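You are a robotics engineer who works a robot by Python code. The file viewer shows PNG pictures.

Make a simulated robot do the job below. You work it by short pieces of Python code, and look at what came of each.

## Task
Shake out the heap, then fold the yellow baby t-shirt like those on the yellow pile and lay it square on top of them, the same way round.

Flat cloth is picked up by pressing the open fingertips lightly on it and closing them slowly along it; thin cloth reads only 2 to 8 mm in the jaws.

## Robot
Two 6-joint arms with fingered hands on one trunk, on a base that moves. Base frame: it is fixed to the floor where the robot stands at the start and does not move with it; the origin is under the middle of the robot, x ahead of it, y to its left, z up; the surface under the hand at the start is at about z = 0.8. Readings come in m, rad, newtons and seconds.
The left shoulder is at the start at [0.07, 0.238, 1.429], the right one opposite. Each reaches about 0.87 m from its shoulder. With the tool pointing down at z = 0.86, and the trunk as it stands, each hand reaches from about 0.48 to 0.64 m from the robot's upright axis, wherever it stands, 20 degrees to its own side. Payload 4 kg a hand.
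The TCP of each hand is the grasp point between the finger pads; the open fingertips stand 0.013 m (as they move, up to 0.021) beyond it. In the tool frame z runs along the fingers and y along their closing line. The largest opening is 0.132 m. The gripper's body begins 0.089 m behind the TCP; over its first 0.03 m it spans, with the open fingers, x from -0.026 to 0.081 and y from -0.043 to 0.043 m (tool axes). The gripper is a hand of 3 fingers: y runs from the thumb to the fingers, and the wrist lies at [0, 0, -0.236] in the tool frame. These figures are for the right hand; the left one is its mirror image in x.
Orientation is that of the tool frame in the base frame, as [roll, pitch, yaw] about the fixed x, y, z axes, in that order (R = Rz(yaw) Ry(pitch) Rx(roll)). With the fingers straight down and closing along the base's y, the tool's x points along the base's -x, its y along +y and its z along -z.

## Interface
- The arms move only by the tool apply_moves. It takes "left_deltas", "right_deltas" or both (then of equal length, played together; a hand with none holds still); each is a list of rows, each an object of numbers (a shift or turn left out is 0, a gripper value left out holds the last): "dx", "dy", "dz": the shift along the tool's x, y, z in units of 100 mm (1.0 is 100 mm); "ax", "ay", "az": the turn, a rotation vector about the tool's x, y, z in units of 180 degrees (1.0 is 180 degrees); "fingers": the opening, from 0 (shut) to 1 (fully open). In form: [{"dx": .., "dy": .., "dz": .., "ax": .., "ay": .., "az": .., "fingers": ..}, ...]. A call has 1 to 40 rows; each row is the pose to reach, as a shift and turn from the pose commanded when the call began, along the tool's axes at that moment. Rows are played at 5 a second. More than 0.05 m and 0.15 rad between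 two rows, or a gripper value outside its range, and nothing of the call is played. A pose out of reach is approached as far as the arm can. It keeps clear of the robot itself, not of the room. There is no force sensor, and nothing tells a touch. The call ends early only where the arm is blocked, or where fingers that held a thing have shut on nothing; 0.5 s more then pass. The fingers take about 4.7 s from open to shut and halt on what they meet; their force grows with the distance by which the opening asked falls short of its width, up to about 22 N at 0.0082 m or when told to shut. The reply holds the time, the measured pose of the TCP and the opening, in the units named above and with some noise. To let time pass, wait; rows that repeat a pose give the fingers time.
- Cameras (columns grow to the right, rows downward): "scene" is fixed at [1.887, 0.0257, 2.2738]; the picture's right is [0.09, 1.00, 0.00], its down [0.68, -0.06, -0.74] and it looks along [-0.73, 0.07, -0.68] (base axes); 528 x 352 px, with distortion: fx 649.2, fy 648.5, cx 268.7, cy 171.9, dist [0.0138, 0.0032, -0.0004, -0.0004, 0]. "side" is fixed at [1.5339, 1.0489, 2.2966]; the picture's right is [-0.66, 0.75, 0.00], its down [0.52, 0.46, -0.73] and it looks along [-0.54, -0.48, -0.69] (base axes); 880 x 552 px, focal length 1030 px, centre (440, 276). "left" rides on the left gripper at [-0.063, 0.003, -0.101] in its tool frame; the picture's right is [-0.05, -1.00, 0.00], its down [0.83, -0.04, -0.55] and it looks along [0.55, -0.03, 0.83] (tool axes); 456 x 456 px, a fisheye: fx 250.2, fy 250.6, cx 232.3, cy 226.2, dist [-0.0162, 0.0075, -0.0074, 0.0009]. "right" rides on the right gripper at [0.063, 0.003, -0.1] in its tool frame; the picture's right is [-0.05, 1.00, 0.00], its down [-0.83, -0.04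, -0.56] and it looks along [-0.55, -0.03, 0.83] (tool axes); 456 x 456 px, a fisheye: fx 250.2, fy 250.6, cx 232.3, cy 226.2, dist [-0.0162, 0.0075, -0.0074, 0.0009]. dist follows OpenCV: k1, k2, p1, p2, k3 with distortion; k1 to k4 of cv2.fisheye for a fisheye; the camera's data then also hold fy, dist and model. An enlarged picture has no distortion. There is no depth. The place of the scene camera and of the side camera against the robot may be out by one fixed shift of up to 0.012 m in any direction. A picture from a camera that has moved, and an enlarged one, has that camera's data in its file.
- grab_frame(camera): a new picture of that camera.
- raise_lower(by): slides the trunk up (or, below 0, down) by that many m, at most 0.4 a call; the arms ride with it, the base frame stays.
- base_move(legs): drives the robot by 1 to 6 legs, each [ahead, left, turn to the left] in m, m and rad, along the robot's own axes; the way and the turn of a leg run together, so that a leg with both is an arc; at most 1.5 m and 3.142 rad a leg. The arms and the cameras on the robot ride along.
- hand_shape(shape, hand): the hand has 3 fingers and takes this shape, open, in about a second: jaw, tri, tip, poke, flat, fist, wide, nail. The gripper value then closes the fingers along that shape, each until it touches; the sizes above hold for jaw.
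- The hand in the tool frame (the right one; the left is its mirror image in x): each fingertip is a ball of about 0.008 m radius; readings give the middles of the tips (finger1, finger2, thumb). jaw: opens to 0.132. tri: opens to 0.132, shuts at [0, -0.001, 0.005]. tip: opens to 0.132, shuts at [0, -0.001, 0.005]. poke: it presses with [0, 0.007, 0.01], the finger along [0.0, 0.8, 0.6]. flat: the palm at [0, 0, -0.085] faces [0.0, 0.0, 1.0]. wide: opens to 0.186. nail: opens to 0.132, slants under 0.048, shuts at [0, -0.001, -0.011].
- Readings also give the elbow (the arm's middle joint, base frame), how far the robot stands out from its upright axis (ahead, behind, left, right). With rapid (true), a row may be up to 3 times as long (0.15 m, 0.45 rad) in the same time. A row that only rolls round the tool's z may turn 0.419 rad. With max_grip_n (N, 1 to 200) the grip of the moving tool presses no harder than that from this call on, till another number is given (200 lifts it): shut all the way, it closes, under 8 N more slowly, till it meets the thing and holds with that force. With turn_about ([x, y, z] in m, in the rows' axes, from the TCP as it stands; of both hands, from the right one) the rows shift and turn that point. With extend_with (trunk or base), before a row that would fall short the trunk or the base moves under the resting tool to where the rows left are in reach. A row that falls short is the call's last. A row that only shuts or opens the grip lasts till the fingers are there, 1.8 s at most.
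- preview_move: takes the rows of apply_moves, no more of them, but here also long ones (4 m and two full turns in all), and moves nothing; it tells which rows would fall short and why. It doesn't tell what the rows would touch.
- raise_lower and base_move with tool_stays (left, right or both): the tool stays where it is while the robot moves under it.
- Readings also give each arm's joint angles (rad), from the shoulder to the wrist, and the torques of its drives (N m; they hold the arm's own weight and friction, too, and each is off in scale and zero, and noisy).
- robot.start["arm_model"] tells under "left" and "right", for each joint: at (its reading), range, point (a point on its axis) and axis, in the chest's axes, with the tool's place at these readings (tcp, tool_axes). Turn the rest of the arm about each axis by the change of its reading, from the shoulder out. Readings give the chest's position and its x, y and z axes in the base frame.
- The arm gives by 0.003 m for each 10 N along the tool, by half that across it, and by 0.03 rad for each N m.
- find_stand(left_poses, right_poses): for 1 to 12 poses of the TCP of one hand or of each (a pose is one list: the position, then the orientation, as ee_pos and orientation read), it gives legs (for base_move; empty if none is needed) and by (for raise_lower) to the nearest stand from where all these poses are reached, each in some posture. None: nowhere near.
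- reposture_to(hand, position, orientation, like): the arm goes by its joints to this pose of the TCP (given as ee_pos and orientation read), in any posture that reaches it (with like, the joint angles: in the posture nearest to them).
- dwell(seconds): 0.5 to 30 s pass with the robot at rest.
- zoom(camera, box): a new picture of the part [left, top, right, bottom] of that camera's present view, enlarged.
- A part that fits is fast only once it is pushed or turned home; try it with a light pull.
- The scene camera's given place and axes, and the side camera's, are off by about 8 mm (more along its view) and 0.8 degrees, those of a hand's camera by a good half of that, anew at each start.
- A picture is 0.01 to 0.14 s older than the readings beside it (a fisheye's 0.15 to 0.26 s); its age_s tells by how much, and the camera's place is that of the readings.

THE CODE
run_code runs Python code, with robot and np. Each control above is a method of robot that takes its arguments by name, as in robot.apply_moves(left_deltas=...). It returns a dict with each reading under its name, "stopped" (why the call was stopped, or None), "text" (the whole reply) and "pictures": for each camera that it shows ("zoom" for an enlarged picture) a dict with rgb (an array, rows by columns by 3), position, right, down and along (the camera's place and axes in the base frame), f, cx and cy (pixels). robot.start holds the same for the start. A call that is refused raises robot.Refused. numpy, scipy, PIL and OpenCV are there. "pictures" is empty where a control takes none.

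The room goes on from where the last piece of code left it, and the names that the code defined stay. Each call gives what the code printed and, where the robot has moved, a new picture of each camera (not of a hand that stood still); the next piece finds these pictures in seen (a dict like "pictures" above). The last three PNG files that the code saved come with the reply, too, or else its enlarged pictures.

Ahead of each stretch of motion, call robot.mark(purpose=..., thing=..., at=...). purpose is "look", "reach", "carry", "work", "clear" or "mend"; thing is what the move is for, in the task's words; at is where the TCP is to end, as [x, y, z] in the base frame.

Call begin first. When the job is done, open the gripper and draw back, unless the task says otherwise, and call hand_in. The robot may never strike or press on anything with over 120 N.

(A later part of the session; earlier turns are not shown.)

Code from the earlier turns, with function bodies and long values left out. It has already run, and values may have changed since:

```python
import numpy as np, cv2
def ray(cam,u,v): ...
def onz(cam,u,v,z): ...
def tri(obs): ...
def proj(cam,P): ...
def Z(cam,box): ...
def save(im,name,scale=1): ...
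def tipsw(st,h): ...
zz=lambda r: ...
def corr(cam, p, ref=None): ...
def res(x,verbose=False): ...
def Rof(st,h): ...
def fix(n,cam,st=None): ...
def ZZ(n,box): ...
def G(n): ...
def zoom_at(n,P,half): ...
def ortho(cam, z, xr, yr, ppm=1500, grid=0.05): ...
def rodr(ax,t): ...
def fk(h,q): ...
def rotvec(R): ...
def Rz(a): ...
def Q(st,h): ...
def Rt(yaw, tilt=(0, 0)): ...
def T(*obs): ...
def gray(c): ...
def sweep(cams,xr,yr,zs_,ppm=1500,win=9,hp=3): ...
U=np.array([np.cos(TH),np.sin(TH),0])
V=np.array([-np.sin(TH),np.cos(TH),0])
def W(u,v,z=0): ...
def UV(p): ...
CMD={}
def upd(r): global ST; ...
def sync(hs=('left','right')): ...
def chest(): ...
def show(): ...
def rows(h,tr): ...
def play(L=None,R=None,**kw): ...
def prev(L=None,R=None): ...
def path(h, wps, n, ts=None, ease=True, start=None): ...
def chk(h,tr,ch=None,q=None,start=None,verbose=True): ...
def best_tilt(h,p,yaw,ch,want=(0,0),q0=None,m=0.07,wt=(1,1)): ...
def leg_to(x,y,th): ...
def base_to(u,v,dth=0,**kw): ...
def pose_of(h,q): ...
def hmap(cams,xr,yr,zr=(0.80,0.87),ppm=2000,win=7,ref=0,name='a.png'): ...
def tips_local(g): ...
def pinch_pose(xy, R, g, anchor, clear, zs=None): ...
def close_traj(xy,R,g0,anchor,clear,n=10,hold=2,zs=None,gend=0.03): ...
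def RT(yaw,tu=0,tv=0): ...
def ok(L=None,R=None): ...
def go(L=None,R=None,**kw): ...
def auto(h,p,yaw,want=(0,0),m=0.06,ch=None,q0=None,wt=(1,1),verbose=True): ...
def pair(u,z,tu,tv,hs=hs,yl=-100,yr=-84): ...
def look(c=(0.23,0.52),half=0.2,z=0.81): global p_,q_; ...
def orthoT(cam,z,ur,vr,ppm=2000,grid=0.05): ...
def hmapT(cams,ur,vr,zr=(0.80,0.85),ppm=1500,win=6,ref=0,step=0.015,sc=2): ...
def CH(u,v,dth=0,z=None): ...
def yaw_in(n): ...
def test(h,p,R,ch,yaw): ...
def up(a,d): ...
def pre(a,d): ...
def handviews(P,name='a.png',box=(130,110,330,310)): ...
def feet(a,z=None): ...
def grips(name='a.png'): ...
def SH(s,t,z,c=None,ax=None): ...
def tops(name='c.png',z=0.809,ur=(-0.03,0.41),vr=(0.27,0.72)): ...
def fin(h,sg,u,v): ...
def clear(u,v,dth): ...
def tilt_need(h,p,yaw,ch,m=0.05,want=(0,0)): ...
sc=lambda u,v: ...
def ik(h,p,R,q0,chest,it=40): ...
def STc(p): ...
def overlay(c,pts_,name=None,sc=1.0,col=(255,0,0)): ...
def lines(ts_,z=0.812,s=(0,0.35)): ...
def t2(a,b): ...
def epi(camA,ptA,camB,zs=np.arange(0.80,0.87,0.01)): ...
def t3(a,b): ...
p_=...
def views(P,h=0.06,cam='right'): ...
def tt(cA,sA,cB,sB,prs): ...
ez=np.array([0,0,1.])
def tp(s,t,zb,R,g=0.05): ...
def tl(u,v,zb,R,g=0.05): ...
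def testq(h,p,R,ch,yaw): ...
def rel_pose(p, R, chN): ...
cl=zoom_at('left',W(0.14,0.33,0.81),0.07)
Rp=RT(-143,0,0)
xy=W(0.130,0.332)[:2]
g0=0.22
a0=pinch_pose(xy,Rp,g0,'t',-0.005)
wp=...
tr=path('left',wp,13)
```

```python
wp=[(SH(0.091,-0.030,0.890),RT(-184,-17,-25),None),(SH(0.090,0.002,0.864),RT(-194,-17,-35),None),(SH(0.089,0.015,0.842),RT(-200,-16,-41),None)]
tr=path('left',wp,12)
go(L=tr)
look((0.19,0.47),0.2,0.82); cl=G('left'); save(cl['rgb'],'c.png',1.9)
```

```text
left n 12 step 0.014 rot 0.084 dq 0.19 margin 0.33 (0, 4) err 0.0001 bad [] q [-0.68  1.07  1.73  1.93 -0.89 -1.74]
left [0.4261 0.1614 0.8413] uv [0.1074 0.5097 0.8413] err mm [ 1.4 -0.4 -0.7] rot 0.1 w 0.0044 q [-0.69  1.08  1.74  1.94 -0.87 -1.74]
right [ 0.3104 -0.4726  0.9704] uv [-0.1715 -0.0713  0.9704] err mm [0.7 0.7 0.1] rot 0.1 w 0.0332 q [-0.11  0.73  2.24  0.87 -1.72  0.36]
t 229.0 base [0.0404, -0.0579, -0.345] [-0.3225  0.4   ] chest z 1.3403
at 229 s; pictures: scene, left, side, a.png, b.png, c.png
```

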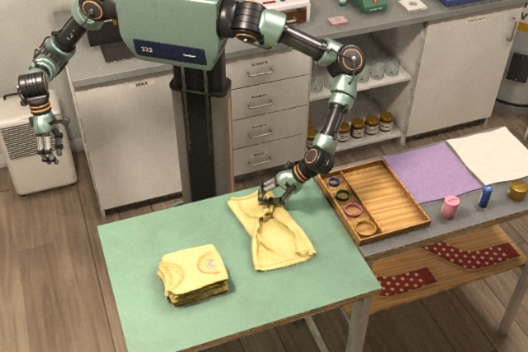

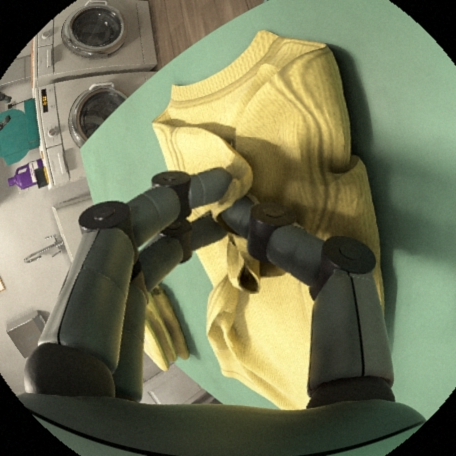

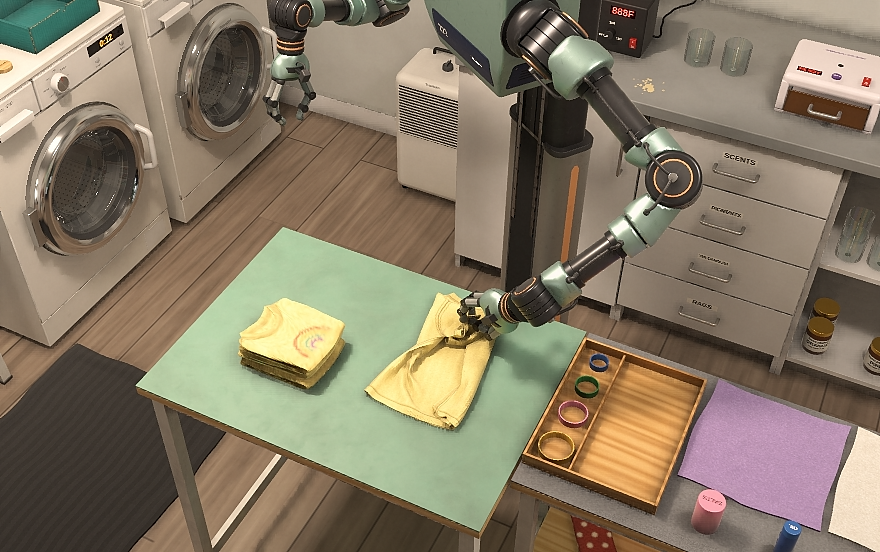

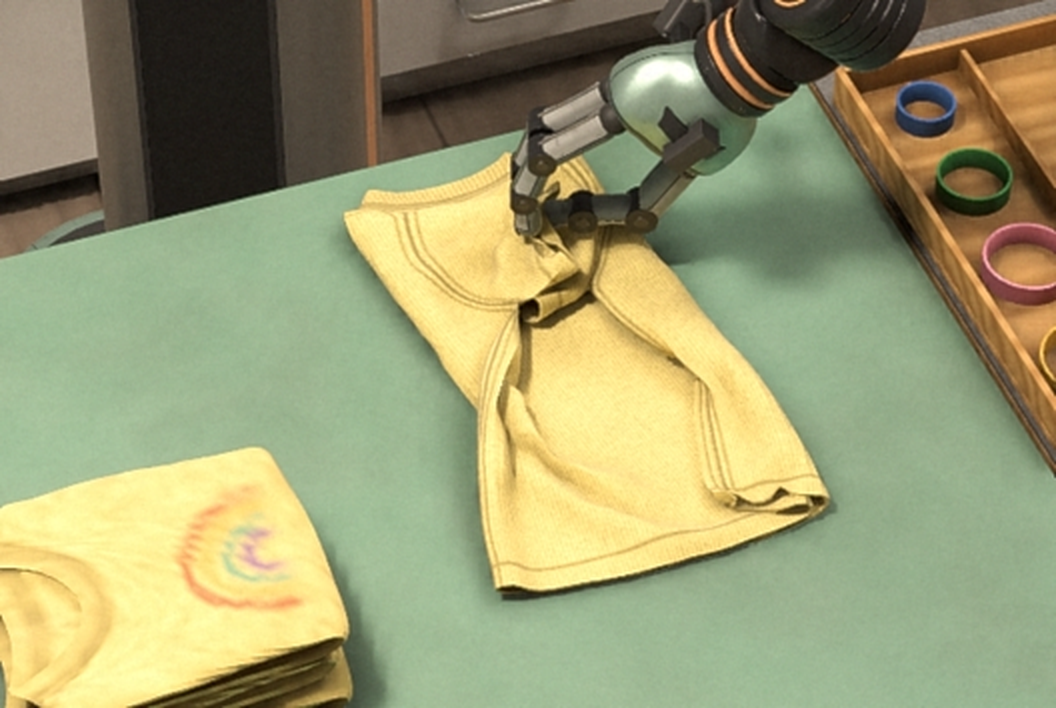

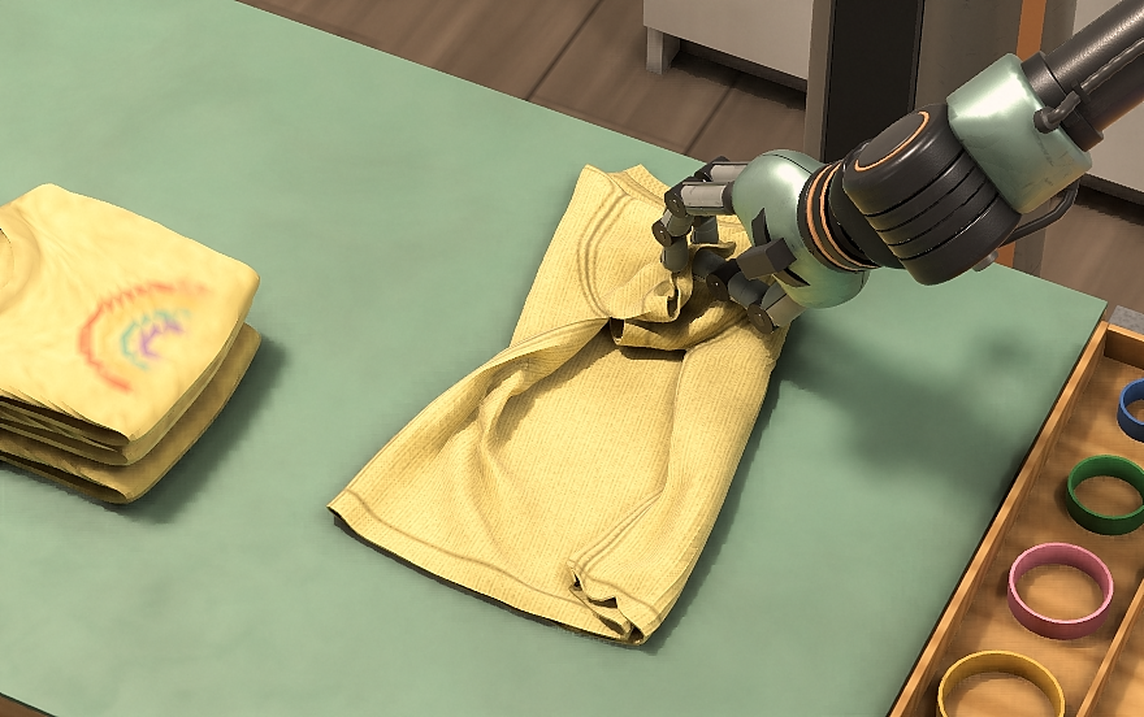

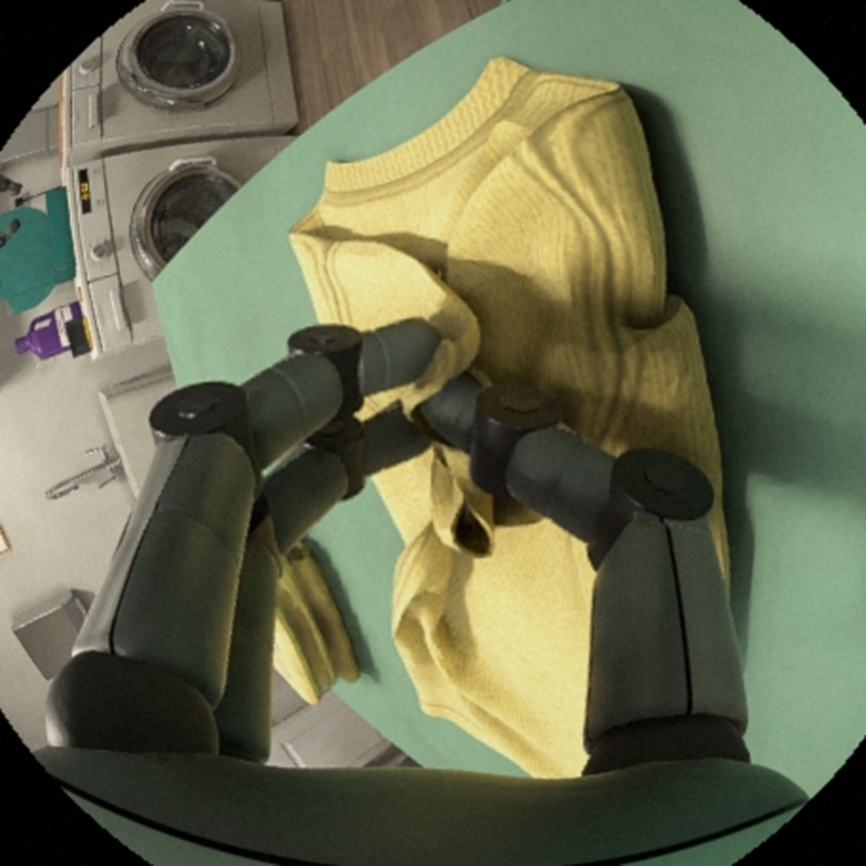

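```python
tops(vr=(0.2,0.65),z=0.812)
```

```text
at 229 s; pictures: c.png
```

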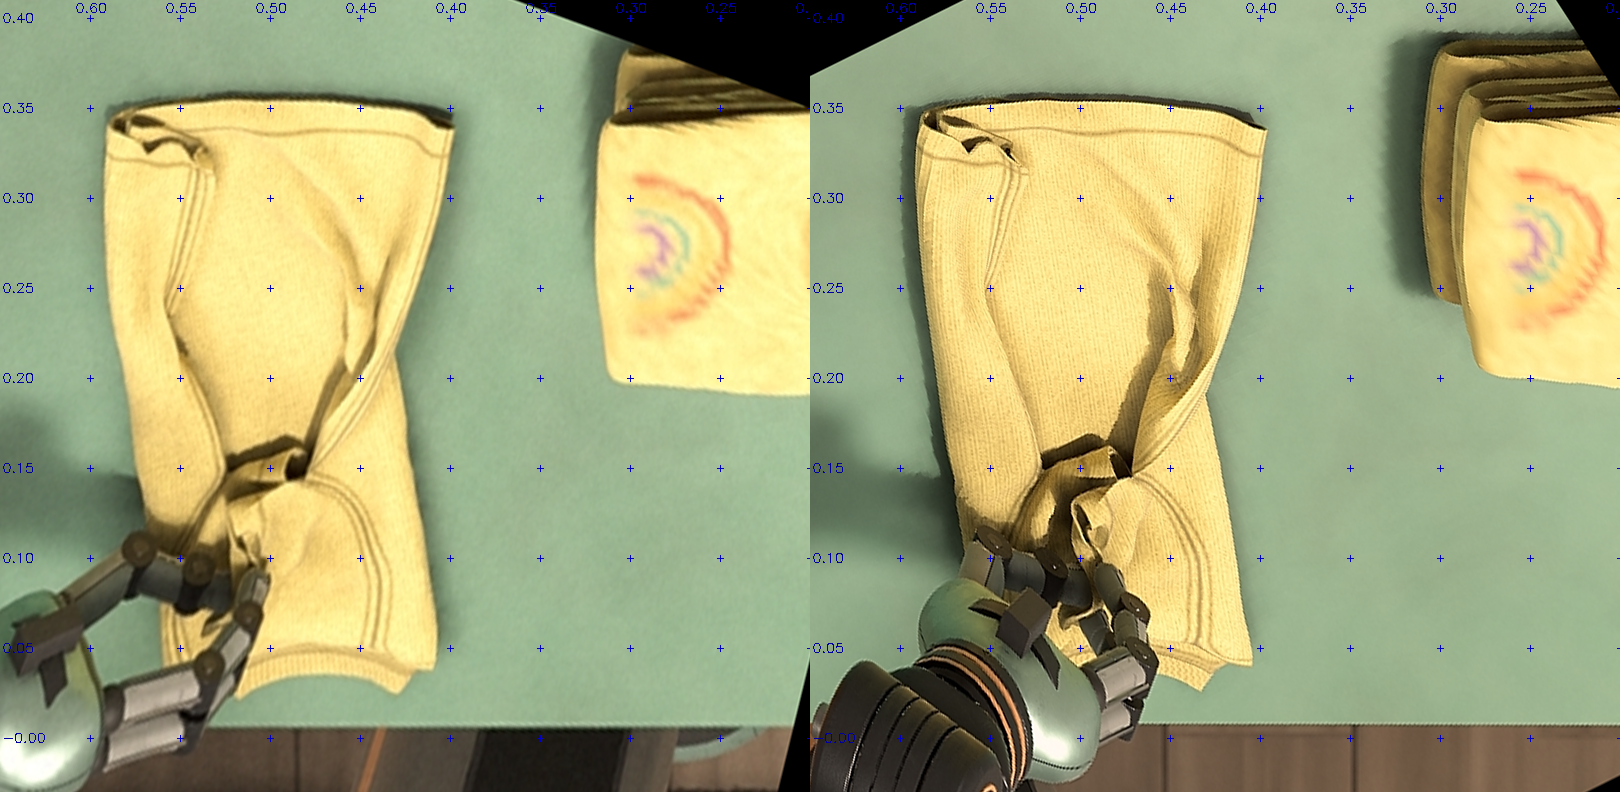

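```python
p0,R0=CMD['left']
back=0.357*U+0.935*V
tr=[(p0+ez*0.001*k,R0,0.035*k) for k in (1,2,3,4)]
Rp=RT(-190,0,0); xy=W(0.322,0.434)[:2]; g0=0.22
a0=pinch_pose(xy,Rp,g0,'t',-0.005)
tr+=path('left',[(p0+0.03*back+ez*0.006,R0,0.16),(p0+0.05*back+ez*0.035,RT(-199,-13,-37),0.22),(W(0.23,0.50,0.90),RT(-194,-4,-18),0.22),(a0[0]+ez*0.06,RT(-190,0,-3),0.22)],21,ts=[0.25,0.45,0.72,1],start=tr[-1])
robot.mark(purpose='reach',thing='right hem corner of the yellow t-shirt',at=a0[0].tolist())
go(L=tr)
look((0.2,0.48),0.2,0.81); cl=zoom_at('left',W(0.31,0.43,0.81),0.07)
save(np.hstack([orthoT(c,0.808,(0.22,0.38),(0.37,0.51),3500,0.02) for c in (cl,p_,q_)]),'c.png')
```

```text
left n 25 step 0.035 rot 0.085 dq 0.54 margin 0.07 (14, 0) err 0.0504 bad [12, 13, 14, 15] q [ 0.35  0.39  1.41  0.42 -1.74 -1.19]
left hand would fall short: row 13, 14, 15, 16, 17, 18, 22, 23, 24, 25 (row 13: the arm can't take that pose from this posture; short by 0.013 m and 0.017 rad; another posture of the arm reaches the last pose; with extend_with the robot looks for a place from which the rows are in reach)
left fingertips at the last pose, as now bent (base frame): [[0.645, 0.114, 0.867], [0.669, 0.115, 0.868], [0.656, 0.127, 0.87]]
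NOT PLAYED
at 229 s; pictures: scene, side, a.png, b.png, c.png
```

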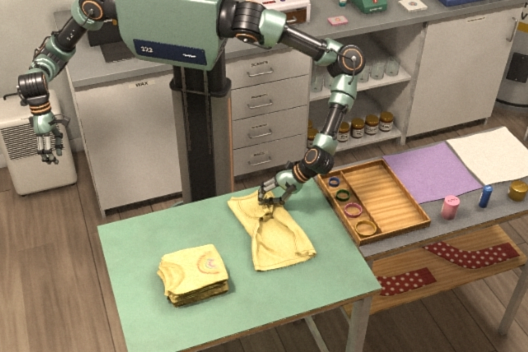

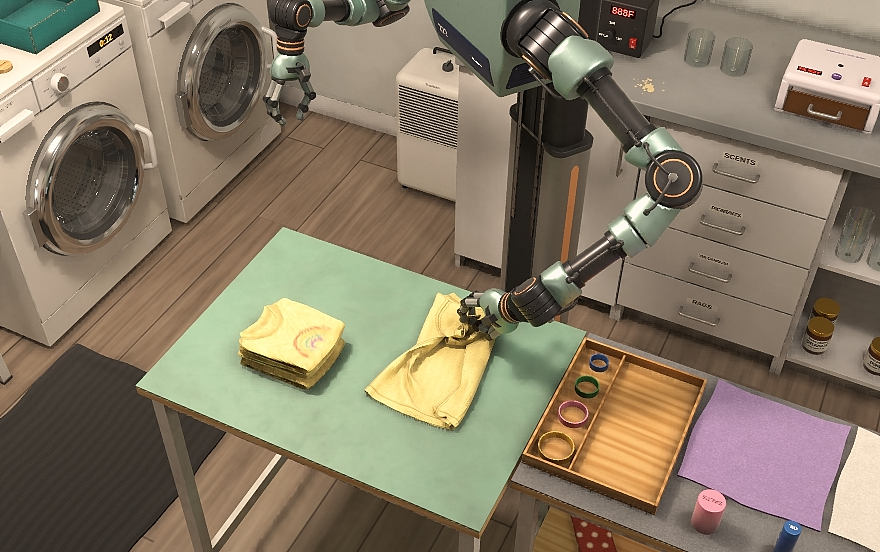

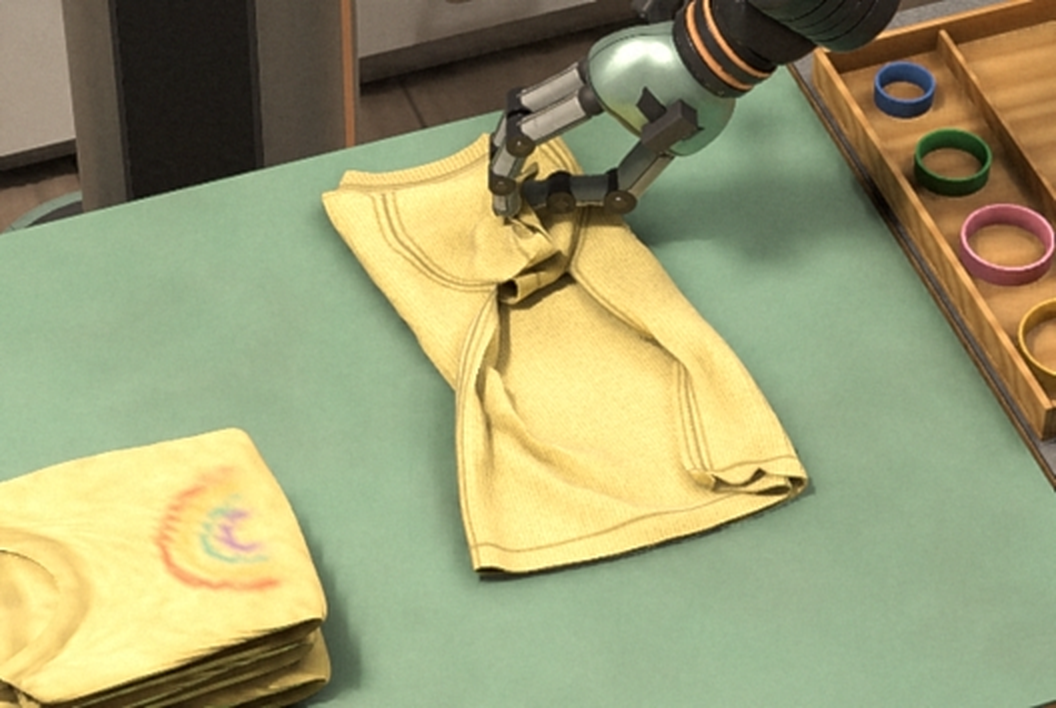

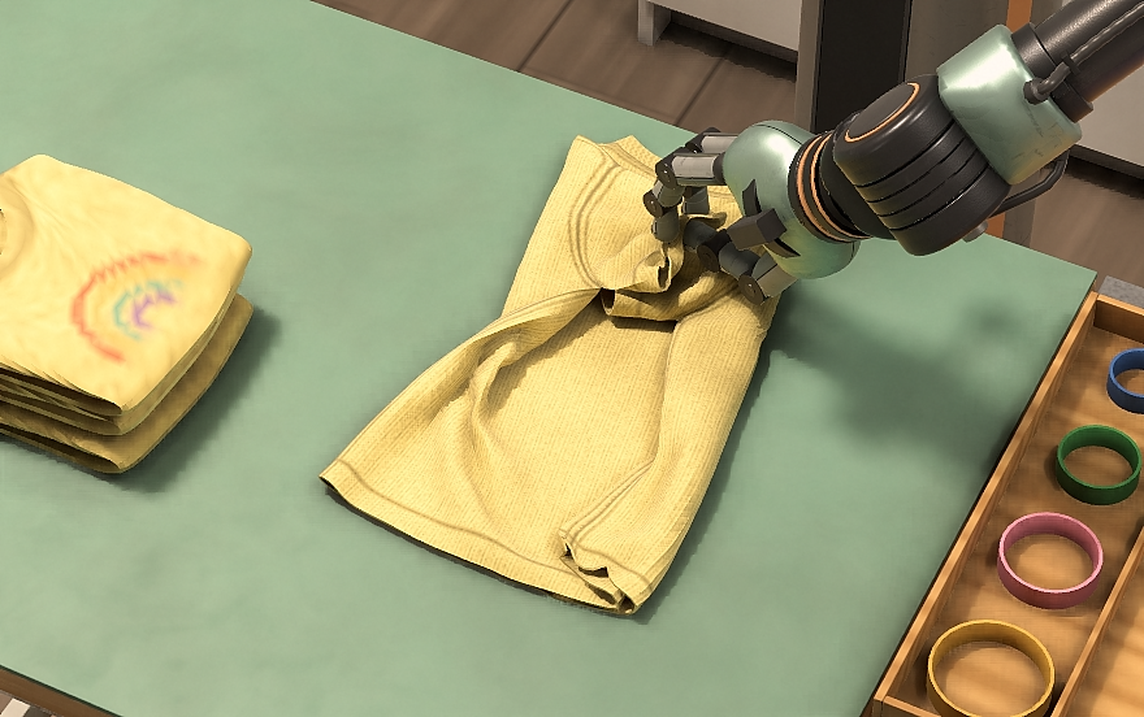

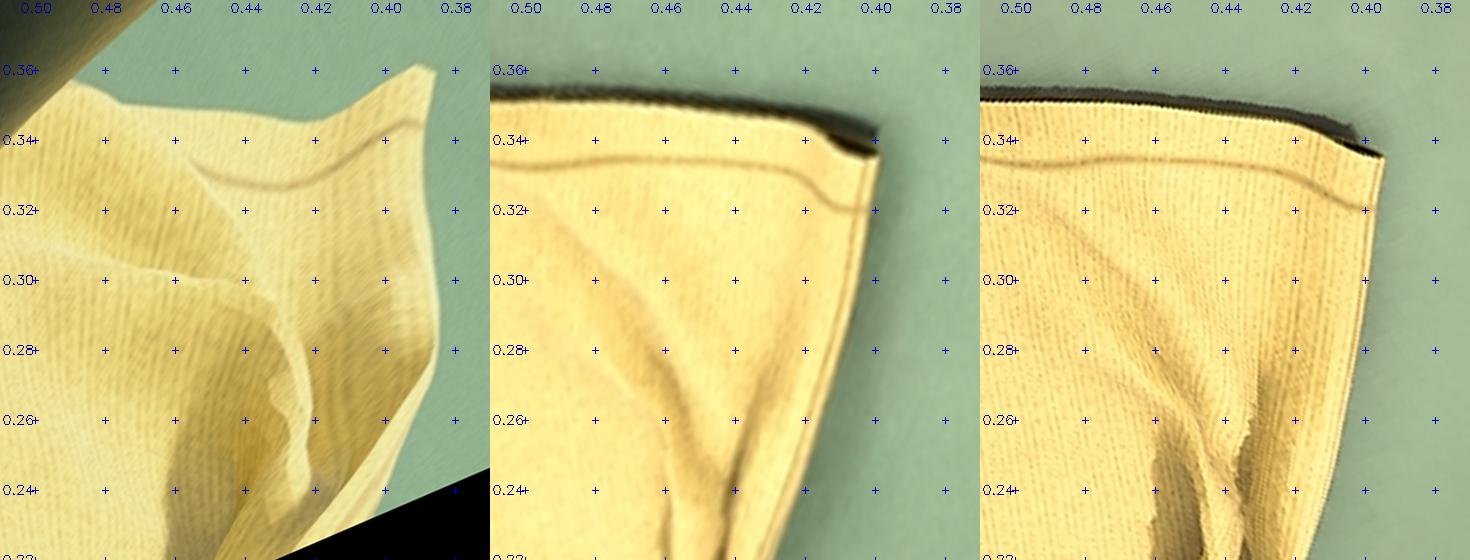

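```python
tr=[(p0+ez*0.001*k,R0,0.035*k) for k in (1,2,3,4)]
tr+=path('left',[(p0+0.028*back+ez*0.008,RT(-199,-12,-36),0.16),(p0+0.042*back+ez*0.032,RT(-197,-4,-24),0.22),(W(0.23,0.495,0.895),RT(-194,0,-12),0.22),(a0[0]+ez*0.06,RT(-190,0,-3),0.22)],21,ts=[0.25,0.48,0.74,1],start=tr[-1])
if go(L=tr):
    look((0.2,0.48),0.2,0.81); cl=zoom_at('left',W(0.31,0.43,0.81),0.07)
    save(np.hstack([orthoT(c,0.808,(0.22,0.38),(0.37,0.51),3500,0.02) for c in (cl,p_,q_)]),'c.png')
```

```text
left n 25 step 0.036 rot 0.066 dq 0.86 margin -0.20 (24, 1) err 0.0525 bad [11, 12, 13, 14, 15, 20, 21, 22, 23, 24] q [-1.32  2.75  1.41  3.03 -0.39 -1.41]
left hand would fall short: row 12, 13, 14, 15, 16, 17, 18, 22, 23, 24, 25 (row 12: the arm can't take that pose from this posture; short by 0.009 m and 0.07 rad; another posture of the arm reaches the last pose; with extend_with the robot looks for a place from which the rows are in reach)
left fingertips at the last pose, as now bent (base frame): [[0.645, 0.114, 0.867], [0.669, 0.115, 0.868], [0.656, 0.127, 0.87]]
NOT PLAYED
at 229 s; pictures: scene, side
```

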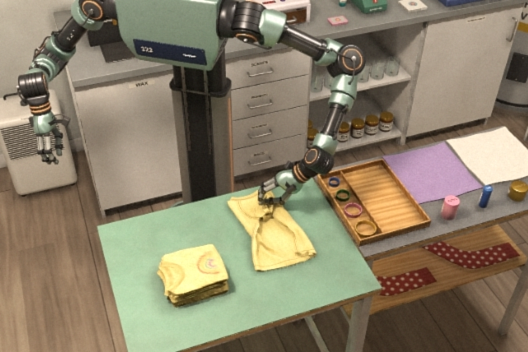

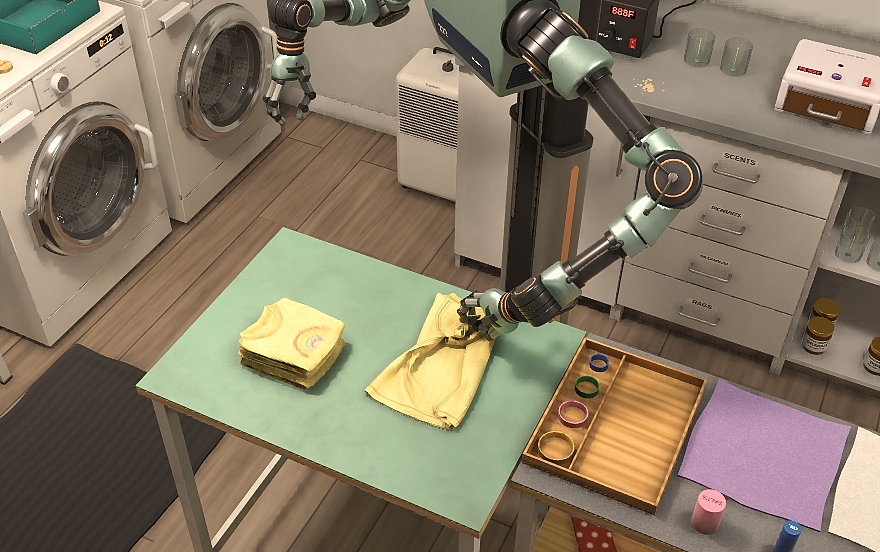

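```python
rel=[(p0+ez*0.001*k,R0,0.035*k) for k in (1,2,3,4)]
for wp in ([(p0+0.025*back+0.004*U+ez*0.006,RT(-199,-19,-38),0.16),(p0+0.03*back+0.035*U+ez*0.026,RT(-197,-18,-30),0.22),(W(0.24,0.49,0.885),RT(-194,-8,-14),0.22),(a0[0]+ez*0.06,RT(-190,0,-3),0.22)],):
    tr=rel+path('left',wp,21,ts=[0.25,0.48,0.74,1],start=rel[-1])
    print(ok(L=tr))
```

```text
left n 25 step 0.027 rot 0.078 dq 0.19 margin 0.26 (23, 4) err 0.0002 bad [] q [ 0.35  0.39  1.41  0.42 -1.74 -1.19]
True
at 229 s; pictures: scene, side
```

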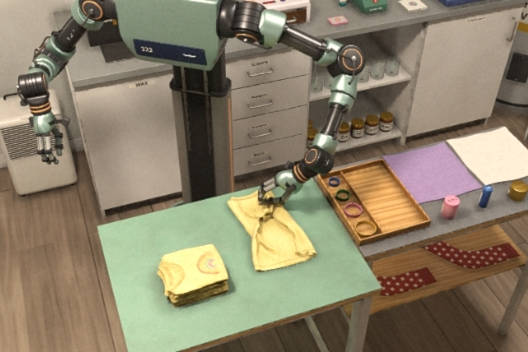

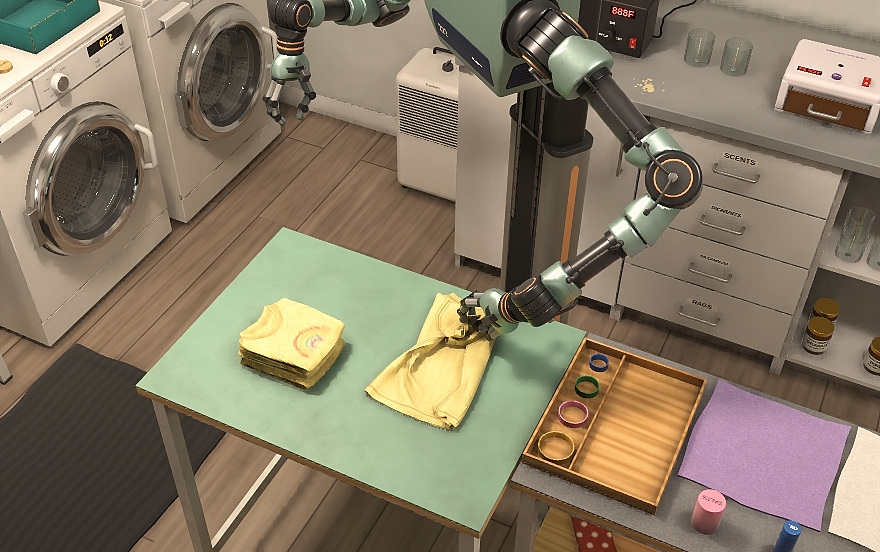

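```python
if go(L=tr):
    look((0.2,0.48),0.2,0.81); cl=zoom_at('left',W(0.31,0.43,0.81),0.07)
    save(np.hstack([orthoT(c,0.808,(0.22,0.38),(0.37,0.51),3500,0.02) for c in (cl,p_,q_)]),'c.png')
```

```text
left n 25 step 0.027 rot 0.078 dq 0.19 margin 0.26 (23, 4) err 0.0002 bad [] q [ 0.35  0.39  1.41  0.42 -1.74 -1.19]
left [0.6559 0.121  0.8712] uv [0.3184 0.4101 0.8712] err mm [ 0.7 -0.6 -0.3] rot 0.3 w 0.0276 q [ 0.33  0.4   1.44  0.44 -1.74 -1.18]
right [ 0.3103 -0.4727  0.9704] uv [-0.1716 -0.0713  0.9704] err mm [0.6 0.6 0.1] rot 0.0 w 0.0332 q [-0.11  0.74  2.25  0.88 -1.72  0.37]
t 235.2 base [0.0404, -0.058, -0.345] [-0.3225  0.3999] chest z 1.3403
at 235 s; pictures: scene, left, side, a.png, b.png, c.png
```

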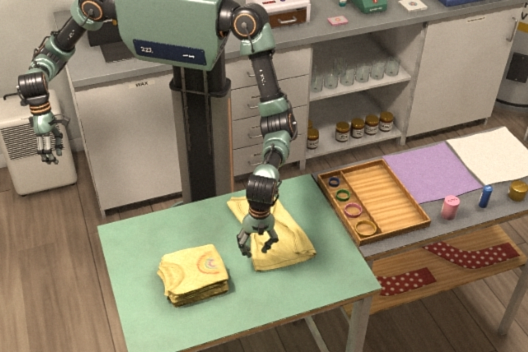

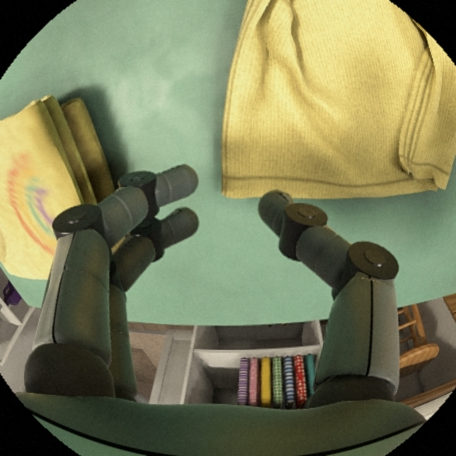

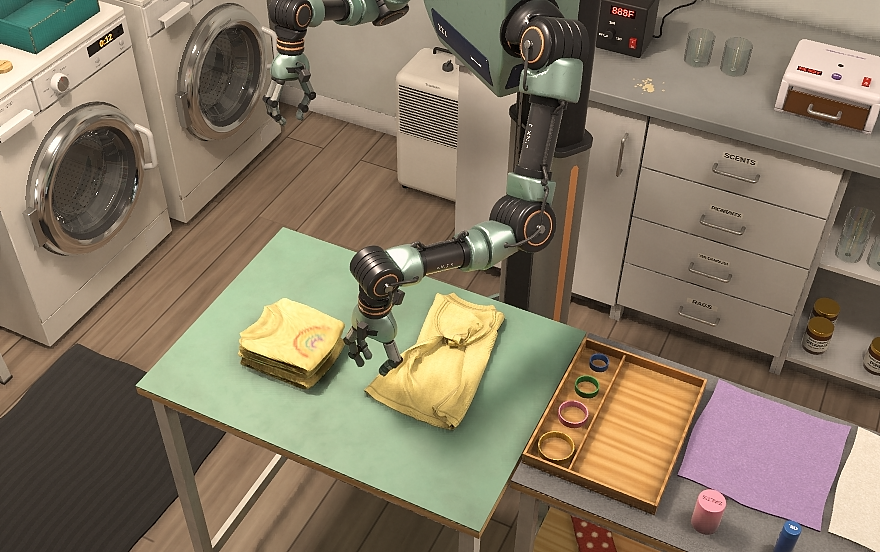

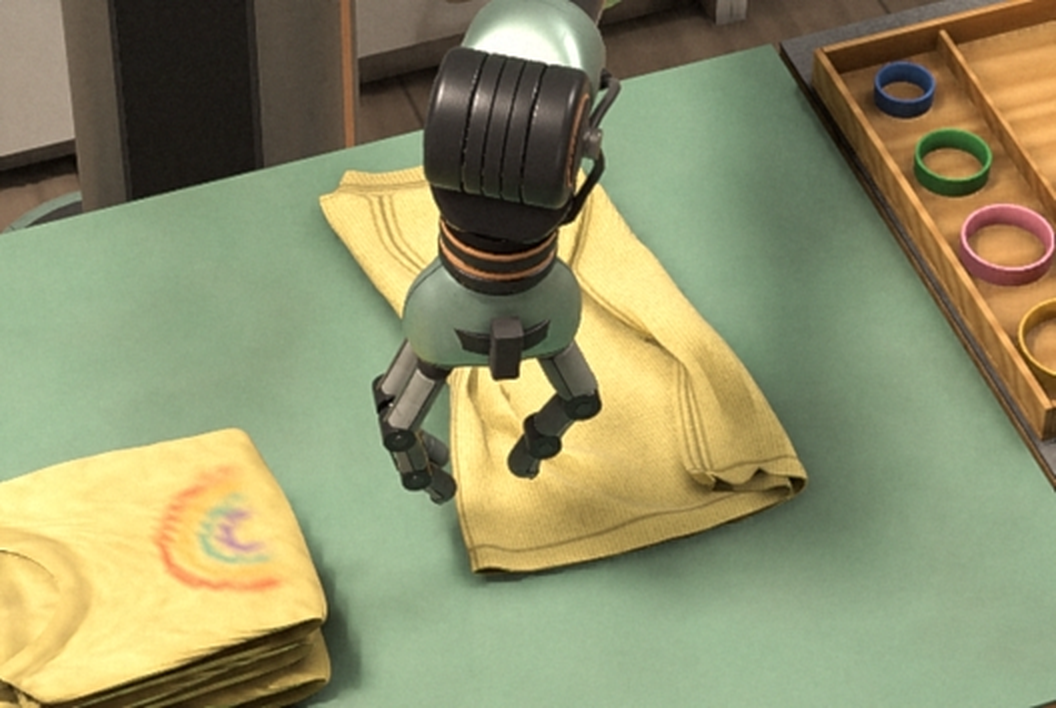

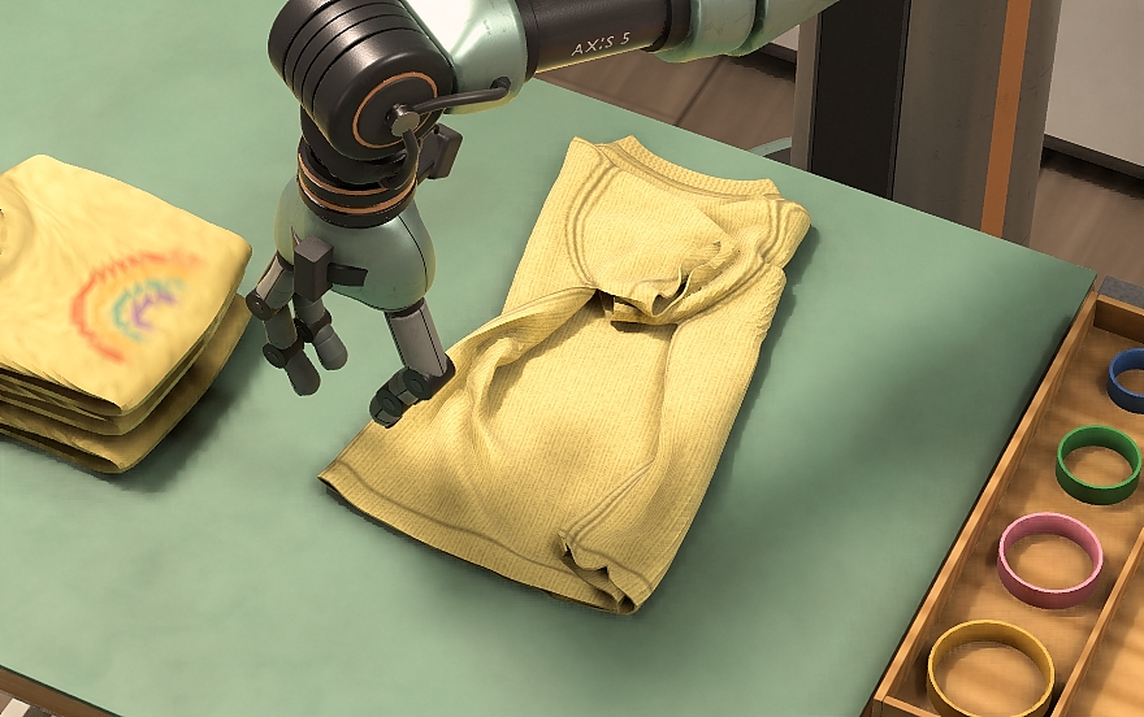

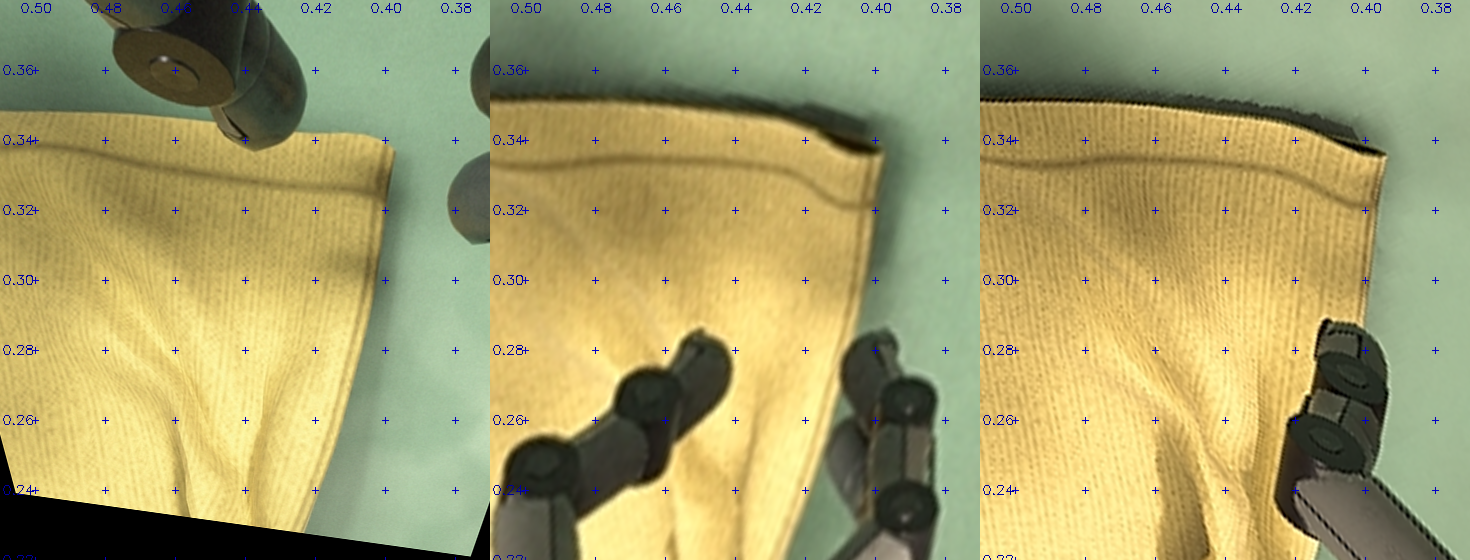

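```python
Rp=RT(-188,0,0); xy=W(0.324,0.430)[:2]; g0=0.22
a0=pinch_pose(xy,Rp,g0,'t',-0.005)
print(np.round([UV(a0[0]+Rp@x) for x in tips_local(g0)],4))
tr=path('left',[(a0[0]+ez*0.025,Rp,g0),a0],7,ts=[0.55,1])+close_traj(xy,Rp,g0,'t',-0.005)
go(L=tr)
a_,b_,c_=views(W(0.31,0.44,0.815),0.07,'left')
```

```text
[[0.3295 0.3827 0.8065]
 [0.3057 0.3861 0.8065]
 [0.324  0.43   0.8073]]
left n 19 step 0.011 rot 0.020 dq 0.05 margin 0.28 (0, 4) err 0.0002 bad [] q [ 0.36  0.34  1.21  0.32 -1.59 -1.22]
left [0.6587 0.1299 0.8125] uv [0.3235 0.418  0.8125] err mm [ 1.3 -0.9  1. ] rot 0.2 w 0.0068 q [ 0.35  0.34  1.24  0.32 -1.6  -1.2 ]
right [ 0.3102 -0.4732  0.9702] uv [-0.1718 -0.0718  0.9702] err mm [ 0.5  0.1 -0.1] rot 0.0 w 0.0332 q [-0.11  0.74  2.25  0.87 -1.72  0.37]
t 239.2 base [0.0404, -0.058, -0.345] [-0.3225  0.3999] chest z 1.3403
at 239 s; pictures: scene, left, side, a.png, b.png, c.png
```

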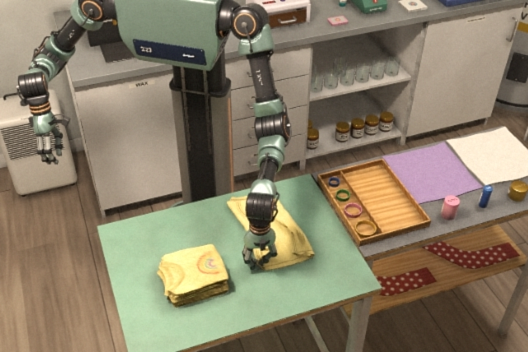

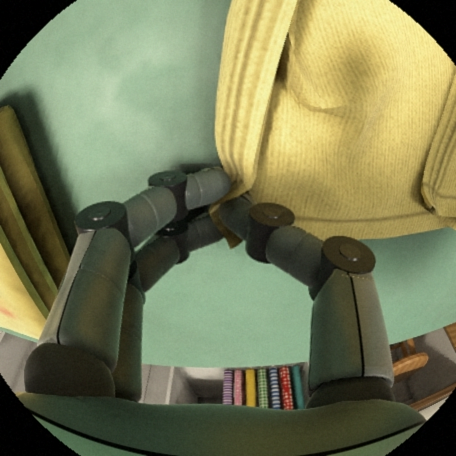

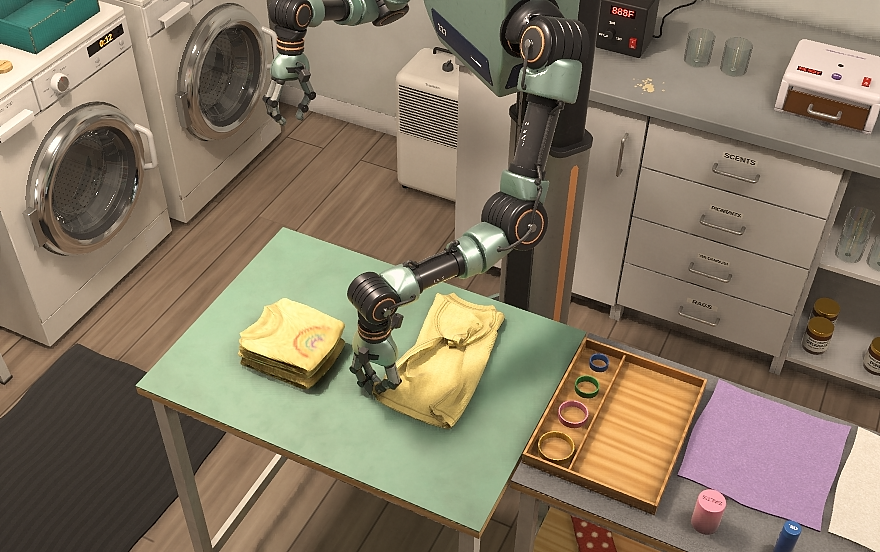

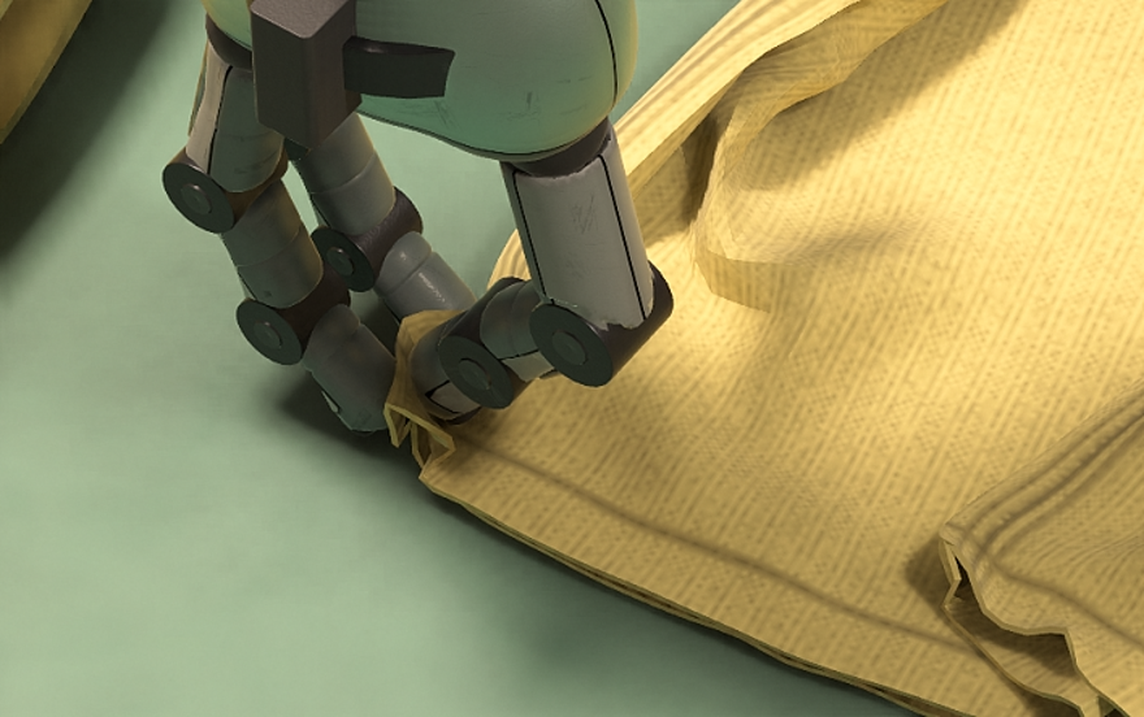

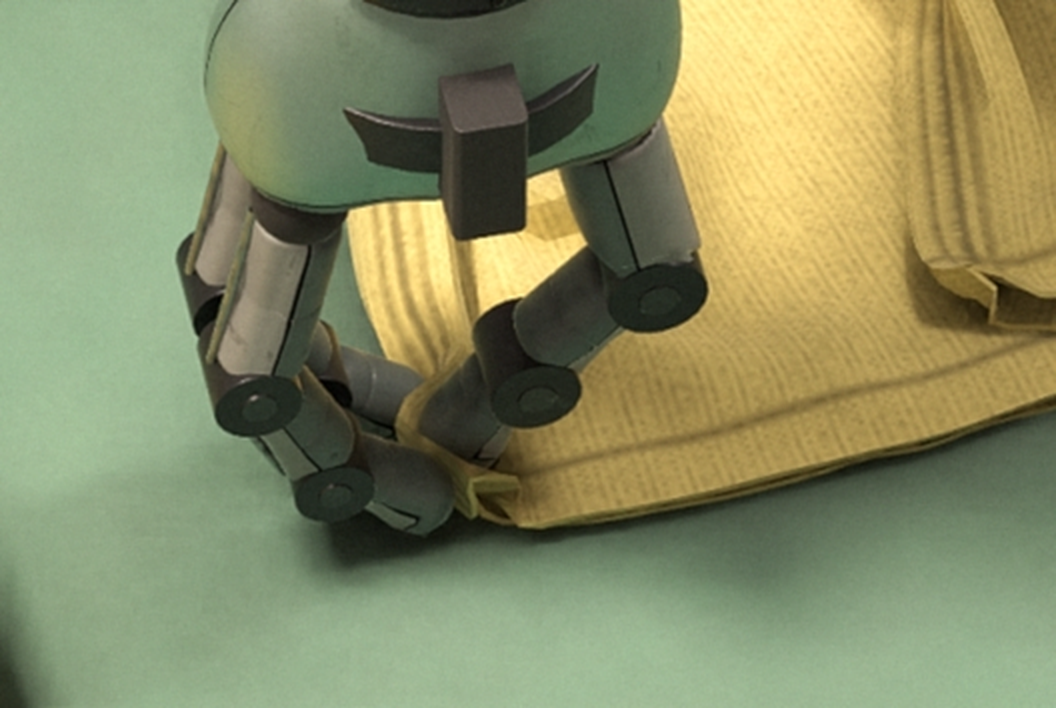

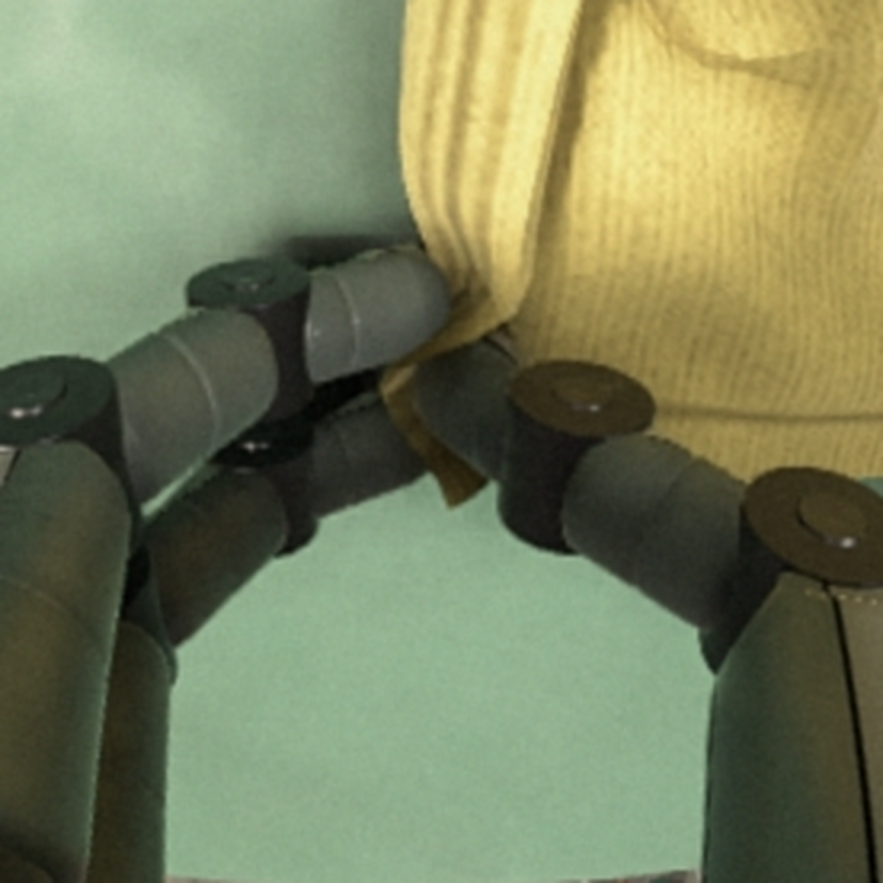

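```python
print(STc(CMD['left'][0]))
wp=[(SH(0.306,-0.099,0.836),RT(-182,0,-6),None),(SH(0.315,-0.076,0.85),RT(-176,0,-16),None),(SH(0.317,-0.045,0.831),RT(-172,3,-28),None)]
tr=path('left',wp,13)
robot.mark(purpose='work',thing='right side of the yellow t-shirt at the hem',at=wp[-1][0].tolist())
go(L=tr)
look((0.2,0.48),0.2,0.81); cl=G('left'); save(cl['rgb'],'b.png',1.9); tops(vr=(0.25,0.70),z=0.812)
```

```text
[ 0.2909 -0.1048  0.8115]
left n 13 step 0.009 rot 0.060 dq 0.10 margin 0.41 (1, 4) err 0.0002 bad [] q [ 0.11  0.72  1.24  1.19 -1.22 -1.15]
left [0.6589 0.1963 0.8304] uv [0.3412 0.4819 0.8304] err mm [ 1.   0.3 -0.6] rot 0.1 w 0.004 q [ 0.09  0.73  1.26  1.2  -1.21 -1.14]
right [ 0.3106 -0.4725  0.9704] uv [-0.1713 -0.0712  0.9704] err mm [0.9 0.8 0.1] rot 0.1 w 0.0332 q [-0.11  0.73  2.25  0.87 -1.72  0.37]
t 242.3 base [0.0404, -0.0579, -0.345] [-0.3225  0.4   ] chest z 1.3404
at 242 s; pictures: scene, left, side, a.png, b.png, c.png
```

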